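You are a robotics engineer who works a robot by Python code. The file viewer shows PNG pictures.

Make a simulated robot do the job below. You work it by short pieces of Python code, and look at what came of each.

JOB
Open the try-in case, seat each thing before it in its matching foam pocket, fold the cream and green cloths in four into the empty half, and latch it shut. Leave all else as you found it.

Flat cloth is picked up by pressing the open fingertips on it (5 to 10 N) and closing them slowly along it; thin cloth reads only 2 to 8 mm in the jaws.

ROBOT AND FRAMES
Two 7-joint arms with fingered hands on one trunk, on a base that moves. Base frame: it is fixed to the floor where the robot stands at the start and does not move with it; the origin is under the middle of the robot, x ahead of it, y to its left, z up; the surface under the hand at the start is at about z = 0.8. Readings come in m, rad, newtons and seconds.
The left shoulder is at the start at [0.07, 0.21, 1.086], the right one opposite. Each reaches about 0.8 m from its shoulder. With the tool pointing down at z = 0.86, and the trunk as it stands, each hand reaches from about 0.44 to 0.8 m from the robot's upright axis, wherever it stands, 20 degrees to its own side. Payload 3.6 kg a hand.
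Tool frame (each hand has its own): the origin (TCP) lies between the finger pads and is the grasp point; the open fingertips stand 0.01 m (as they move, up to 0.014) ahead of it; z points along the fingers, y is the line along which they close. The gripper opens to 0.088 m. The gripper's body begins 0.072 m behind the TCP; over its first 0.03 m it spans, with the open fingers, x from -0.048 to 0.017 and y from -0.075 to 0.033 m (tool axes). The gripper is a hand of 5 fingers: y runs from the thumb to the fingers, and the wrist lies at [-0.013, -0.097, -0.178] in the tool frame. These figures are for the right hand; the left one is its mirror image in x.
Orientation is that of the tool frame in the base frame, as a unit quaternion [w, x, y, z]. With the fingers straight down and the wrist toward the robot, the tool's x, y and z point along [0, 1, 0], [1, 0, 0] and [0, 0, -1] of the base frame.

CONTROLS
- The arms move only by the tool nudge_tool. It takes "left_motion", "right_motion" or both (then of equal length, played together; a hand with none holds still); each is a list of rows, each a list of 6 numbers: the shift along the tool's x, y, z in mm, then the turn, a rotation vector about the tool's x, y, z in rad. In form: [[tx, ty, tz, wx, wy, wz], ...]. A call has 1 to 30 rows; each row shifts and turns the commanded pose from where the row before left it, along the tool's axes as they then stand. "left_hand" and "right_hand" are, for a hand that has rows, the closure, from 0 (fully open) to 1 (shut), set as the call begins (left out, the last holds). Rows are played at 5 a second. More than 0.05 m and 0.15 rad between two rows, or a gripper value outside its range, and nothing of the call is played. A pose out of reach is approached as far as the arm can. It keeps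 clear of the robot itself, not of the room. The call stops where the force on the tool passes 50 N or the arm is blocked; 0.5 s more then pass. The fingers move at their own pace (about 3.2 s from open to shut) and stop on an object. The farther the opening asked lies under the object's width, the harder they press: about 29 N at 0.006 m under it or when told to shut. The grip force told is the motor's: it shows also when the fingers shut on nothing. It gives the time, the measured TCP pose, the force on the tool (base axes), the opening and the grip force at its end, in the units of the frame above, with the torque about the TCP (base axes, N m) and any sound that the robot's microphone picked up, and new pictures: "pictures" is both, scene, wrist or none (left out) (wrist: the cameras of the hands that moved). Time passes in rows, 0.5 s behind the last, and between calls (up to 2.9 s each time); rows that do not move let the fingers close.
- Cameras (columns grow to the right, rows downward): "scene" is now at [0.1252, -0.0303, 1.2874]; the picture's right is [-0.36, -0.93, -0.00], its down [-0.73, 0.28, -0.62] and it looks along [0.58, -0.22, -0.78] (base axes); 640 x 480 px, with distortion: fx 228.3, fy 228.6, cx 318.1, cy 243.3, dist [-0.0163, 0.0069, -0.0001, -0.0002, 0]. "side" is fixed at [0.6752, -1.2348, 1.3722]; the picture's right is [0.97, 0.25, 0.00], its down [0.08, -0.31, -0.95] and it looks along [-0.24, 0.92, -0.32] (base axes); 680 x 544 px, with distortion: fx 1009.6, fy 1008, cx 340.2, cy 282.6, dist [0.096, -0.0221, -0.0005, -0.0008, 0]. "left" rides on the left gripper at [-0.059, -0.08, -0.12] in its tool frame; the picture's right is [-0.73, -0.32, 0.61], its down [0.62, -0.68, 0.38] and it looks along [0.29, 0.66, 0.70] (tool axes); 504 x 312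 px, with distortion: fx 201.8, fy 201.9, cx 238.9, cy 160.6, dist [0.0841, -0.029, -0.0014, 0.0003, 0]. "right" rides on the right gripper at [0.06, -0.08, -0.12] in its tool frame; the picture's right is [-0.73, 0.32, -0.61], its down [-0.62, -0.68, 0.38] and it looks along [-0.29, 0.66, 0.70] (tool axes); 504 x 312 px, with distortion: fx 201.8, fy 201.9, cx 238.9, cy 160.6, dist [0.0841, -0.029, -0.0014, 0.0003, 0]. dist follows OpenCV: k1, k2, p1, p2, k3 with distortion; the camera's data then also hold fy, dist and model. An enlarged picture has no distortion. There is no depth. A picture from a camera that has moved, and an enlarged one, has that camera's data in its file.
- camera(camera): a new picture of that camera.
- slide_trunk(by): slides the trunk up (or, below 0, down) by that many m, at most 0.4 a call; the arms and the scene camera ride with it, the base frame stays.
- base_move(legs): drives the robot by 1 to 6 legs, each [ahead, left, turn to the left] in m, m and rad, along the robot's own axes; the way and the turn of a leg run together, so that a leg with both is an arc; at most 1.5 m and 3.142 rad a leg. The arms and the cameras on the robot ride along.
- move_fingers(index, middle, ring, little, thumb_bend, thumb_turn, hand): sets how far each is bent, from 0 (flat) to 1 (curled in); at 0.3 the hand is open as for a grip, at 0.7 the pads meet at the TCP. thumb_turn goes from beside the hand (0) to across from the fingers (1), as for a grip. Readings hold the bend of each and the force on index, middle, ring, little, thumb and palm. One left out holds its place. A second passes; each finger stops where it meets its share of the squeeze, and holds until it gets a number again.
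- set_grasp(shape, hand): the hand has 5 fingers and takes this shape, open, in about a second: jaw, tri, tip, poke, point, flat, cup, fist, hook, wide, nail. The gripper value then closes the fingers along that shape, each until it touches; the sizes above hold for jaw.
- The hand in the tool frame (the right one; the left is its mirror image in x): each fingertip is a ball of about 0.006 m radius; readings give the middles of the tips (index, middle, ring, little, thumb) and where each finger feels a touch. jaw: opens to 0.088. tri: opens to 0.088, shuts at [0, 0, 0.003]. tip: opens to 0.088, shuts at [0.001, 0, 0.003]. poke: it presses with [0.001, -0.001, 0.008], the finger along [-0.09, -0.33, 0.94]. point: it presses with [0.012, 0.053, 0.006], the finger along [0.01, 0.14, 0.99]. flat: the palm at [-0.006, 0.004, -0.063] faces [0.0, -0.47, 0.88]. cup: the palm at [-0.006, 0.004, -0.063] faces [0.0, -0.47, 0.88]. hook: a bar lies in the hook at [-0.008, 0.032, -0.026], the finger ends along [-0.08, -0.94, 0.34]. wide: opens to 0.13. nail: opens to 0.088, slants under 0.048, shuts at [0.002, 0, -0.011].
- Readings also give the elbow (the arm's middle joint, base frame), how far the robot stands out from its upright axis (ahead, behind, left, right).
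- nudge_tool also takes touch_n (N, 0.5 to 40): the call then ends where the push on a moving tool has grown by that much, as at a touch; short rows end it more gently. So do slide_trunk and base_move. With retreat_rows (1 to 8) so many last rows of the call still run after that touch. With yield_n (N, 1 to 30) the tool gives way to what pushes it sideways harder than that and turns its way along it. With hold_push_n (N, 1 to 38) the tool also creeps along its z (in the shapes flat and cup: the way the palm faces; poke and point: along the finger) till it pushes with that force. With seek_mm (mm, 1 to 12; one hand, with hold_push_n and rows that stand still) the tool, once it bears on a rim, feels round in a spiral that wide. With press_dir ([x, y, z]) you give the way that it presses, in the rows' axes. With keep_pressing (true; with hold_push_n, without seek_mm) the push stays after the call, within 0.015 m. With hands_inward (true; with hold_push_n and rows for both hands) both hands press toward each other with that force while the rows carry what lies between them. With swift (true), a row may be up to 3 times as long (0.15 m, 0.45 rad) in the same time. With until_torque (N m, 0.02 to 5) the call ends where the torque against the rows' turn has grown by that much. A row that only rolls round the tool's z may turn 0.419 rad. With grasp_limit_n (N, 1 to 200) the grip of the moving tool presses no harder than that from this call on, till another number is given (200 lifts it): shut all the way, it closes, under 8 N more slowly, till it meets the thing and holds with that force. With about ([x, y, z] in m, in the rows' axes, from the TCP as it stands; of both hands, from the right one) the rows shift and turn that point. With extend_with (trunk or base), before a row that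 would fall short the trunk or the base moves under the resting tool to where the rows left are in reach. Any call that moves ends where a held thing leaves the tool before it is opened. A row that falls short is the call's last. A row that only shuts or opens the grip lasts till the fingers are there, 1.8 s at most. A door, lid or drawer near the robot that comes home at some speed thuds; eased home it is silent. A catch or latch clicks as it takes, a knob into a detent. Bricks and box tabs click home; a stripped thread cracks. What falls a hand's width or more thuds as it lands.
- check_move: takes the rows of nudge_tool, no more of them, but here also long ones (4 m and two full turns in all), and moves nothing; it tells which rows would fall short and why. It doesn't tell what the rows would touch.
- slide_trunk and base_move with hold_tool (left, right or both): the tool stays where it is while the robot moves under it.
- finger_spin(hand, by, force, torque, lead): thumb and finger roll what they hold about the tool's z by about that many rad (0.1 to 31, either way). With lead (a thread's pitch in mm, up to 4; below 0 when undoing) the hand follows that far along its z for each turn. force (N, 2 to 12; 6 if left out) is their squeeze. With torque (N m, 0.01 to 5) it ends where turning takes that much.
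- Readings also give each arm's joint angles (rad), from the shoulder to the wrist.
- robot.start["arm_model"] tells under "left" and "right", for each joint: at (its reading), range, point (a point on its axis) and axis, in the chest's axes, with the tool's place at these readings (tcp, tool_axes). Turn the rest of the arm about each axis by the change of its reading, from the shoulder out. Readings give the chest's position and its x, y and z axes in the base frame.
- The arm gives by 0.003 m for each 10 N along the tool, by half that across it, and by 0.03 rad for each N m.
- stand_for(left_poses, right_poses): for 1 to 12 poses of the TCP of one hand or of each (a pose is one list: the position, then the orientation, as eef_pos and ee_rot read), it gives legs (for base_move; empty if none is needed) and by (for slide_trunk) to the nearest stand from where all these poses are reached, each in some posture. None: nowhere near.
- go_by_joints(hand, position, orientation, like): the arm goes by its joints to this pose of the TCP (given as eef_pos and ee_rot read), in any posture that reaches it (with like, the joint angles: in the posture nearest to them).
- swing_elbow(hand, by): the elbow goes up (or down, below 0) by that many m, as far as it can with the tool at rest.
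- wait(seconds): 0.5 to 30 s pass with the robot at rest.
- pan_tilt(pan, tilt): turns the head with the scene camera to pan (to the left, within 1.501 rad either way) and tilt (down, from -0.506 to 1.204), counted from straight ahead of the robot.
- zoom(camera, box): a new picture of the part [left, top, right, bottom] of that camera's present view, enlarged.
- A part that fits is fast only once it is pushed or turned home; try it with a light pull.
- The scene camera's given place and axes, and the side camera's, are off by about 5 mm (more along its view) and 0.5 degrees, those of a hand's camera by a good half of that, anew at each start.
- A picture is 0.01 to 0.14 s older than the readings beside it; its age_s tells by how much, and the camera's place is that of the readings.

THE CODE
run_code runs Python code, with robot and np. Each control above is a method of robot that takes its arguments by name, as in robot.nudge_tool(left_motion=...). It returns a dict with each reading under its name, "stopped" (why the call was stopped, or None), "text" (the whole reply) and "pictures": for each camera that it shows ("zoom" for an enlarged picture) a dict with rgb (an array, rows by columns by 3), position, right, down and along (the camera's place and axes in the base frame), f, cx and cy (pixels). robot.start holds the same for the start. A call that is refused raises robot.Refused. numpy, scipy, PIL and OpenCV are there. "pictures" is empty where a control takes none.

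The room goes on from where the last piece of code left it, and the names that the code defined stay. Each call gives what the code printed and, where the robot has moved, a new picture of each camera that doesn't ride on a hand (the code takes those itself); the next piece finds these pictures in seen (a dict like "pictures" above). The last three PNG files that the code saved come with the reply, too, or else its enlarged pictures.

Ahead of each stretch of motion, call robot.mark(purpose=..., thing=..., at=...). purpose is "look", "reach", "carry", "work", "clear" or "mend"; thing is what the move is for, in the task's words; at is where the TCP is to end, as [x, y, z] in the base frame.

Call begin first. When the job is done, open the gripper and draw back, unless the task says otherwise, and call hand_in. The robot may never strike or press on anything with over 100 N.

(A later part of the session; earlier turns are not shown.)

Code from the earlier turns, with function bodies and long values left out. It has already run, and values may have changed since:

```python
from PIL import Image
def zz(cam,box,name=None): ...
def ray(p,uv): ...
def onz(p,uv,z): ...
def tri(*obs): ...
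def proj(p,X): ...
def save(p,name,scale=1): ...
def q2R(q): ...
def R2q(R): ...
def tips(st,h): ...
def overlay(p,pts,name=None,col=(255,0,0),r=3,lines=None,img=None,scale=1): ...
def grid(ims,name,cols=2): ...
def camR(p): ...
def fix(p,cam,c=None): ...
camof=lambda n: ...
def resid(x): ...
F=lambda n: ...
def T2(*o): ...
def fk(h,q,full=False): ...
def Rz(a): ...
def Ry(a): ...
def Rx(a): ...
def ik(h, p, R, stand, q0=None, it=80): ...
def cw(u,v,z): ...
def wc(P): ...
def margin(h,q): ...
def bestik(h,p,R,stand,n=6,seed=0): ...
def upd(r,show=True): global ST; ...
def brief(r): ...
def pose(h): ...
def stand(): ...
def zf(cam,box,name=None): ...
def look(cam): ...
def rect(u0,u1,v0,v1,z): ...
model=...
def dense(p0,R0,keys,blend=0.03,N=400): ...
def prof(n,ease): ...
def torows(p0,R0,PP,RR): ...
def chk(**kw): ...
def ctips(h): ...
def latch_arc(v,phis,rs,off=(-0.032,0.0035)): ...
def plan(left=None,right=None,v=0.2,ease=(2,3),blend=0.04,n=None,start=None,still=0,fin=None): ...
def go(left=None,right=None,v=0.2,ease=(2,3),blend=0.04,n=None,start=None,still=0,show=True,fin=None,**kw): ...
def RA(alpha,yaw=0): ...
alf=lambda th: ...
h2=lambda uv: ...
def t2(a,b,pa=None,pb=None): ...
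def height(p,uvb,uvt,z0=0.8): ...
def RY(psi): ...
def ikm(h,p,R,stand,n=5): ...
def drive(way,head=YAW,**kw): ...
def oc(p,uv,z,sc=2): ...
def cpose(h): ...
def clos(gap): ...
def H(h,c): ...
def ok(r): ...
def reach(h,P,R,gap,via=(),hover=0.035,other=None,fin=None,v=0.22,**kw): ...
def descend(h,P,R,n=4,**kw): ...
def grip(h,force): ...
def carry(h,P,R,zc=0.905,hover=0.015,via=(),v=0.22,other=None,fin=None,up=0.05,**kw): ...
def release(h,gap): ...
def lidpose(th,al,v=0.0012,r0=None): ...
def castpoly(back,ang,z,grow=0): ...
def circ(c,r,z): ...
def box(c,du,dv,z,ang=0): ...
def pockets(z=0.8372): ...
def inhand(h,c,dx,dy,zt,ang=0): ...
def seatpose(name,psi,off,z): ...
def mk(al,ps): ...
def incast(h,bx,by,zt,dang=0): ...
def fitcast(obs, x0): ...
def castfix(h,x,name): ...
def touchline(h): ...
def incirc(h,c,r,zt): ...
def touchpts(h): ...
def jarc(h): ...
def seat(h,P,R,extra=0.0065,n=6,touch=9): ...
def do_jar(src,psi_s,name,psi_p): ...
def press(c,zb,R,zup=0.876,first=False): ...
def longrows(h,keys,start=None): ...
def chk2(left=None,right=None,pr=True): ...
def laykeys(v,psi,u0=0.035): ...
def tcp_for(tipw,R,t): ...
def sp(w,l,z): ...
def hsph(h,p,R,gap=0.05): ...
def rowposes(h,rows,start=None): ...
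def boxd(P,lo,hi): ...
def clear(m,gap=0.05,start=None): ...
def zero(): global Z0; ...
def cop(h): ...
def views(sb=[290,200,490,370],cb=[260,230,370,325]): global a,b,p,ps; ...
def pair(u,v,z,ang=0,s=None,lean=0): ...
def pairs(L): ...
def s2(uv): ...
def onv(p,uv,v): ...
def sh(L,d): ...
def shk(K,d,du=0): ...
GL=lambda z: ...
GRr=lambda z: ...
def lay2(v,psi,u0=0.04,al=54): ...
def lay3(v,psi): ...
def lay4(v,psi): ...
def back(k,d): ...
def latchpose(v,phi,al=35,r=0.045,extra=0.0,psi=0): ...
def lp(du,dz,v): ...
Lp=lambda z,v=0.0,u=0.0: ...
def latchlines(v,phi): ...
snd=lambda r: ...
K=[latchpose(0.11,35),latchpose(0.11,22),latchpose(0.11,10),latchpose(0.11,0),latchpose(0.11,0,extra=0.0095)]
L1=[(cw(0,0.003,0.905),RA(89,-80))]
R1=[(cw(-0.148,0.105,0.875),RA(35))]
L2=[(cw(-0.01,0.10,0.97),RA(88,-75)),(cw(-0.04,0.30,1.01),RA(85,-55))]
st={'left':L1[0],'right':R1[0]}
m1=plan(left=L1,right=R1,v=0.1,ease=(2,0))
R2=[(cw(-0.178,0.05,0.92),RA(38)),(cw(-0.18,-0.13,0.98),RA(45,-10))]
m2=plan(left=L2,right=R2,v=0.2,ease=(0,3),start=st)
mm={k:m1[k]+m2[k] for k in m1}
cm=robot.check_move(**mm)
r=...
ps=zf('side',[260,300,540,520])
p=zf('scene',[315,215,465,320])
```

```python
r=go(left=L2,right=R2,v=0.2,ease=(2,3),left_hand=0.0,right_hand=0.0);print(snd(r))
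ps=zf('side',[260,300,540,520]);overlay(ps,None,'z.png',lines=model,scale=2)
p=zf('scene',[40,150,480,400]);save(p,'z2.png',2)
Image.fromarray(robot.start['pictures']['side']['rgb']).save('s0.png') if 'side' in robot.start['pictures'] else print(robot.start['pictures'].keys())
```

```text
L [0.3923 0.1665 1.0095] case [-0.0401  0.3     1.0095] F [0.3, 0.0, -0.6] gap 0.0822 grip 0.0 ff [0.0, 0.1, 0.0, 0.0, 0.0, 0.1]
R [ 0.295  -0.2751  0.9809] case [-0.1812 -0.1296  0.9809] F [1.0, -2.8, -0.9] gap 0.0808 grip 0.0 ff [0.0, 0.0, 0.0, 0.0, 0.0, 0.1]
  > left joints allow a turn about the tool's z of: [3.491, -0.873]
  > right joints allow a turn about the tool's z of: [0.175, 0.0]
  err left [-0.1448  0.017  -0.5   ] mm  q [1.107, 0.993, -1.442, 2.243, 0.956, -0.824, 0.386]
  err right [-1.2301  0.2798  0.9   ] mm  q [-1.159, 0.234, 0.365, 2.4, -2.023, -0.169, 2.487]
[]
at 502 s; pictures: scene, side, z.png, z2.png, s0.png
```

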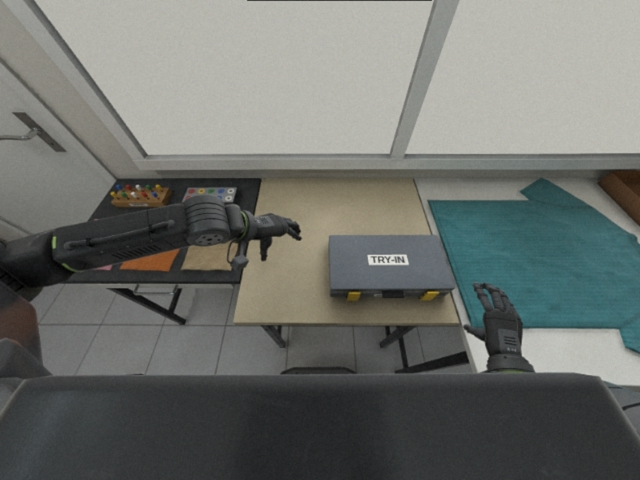

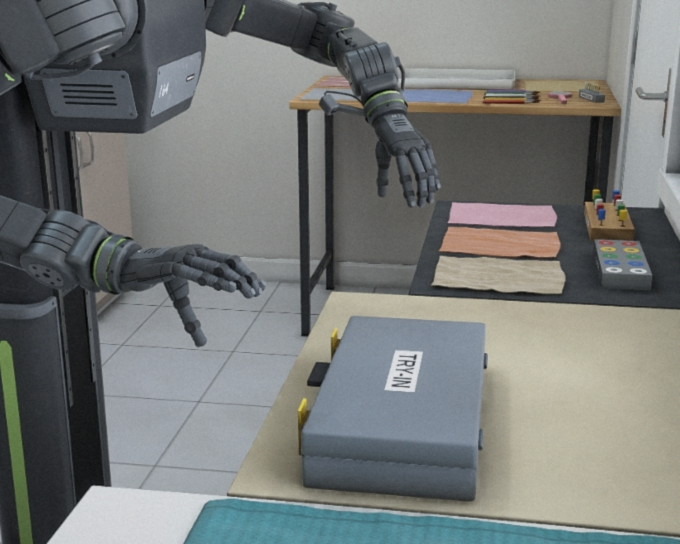

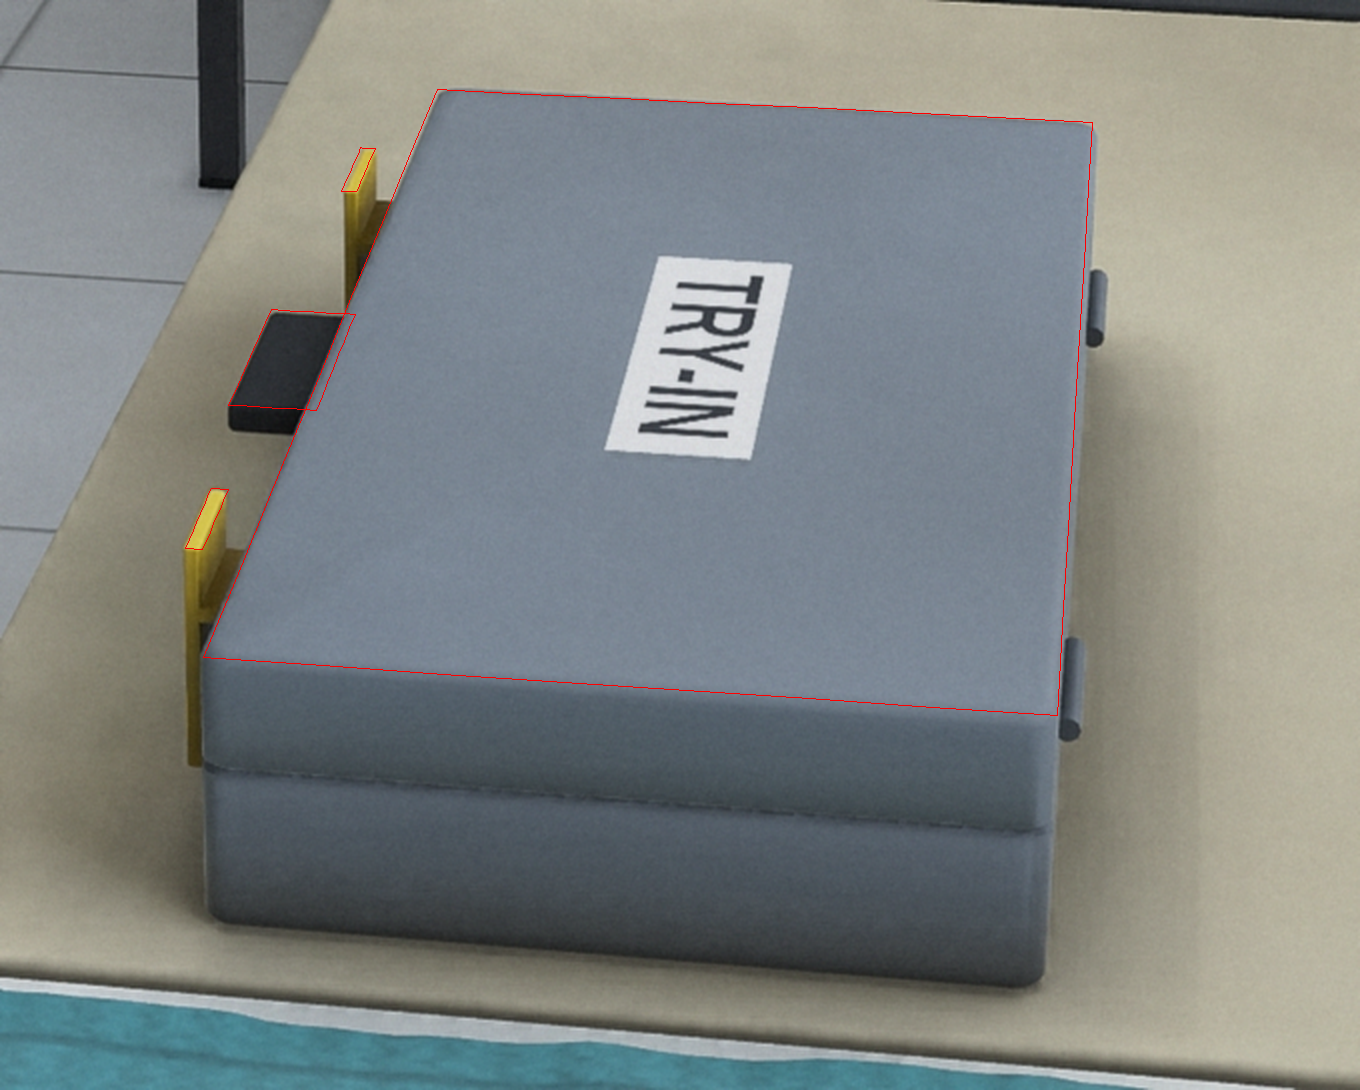

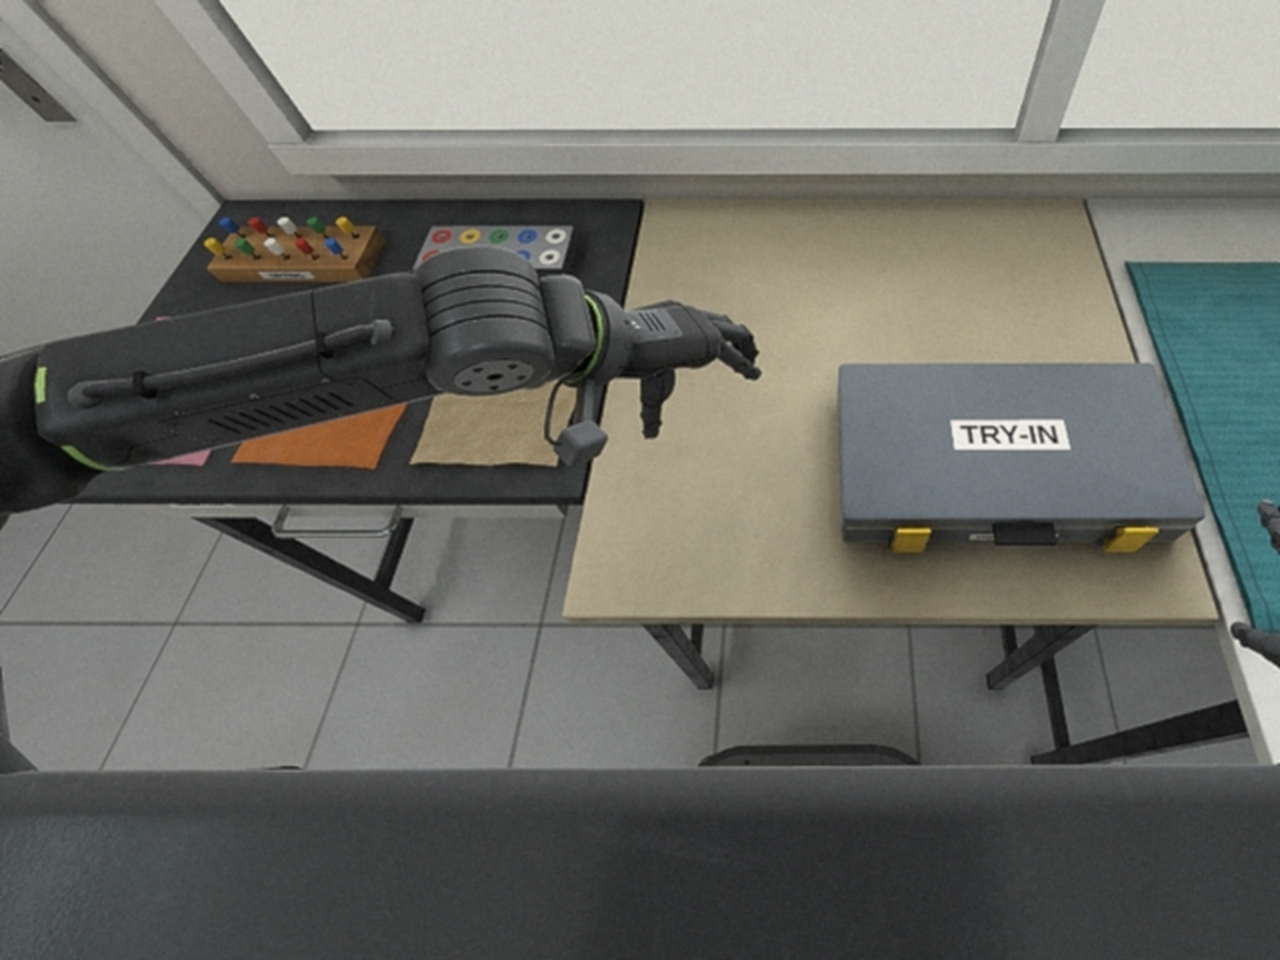

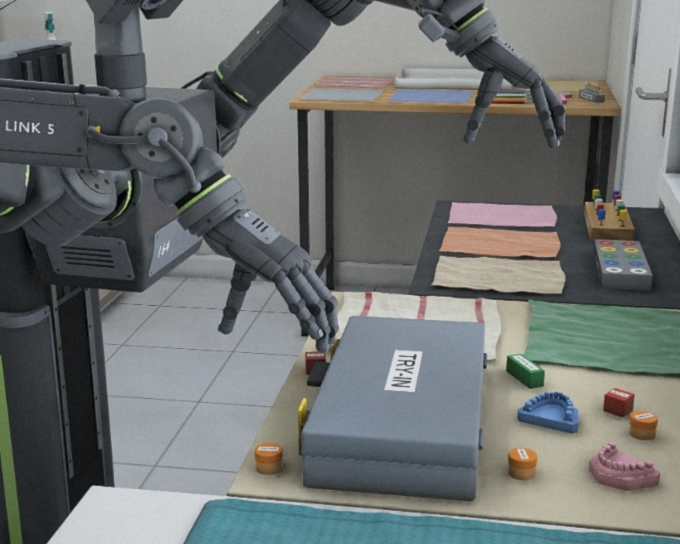

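Request:
hand_in()

```text
Handed in.
```

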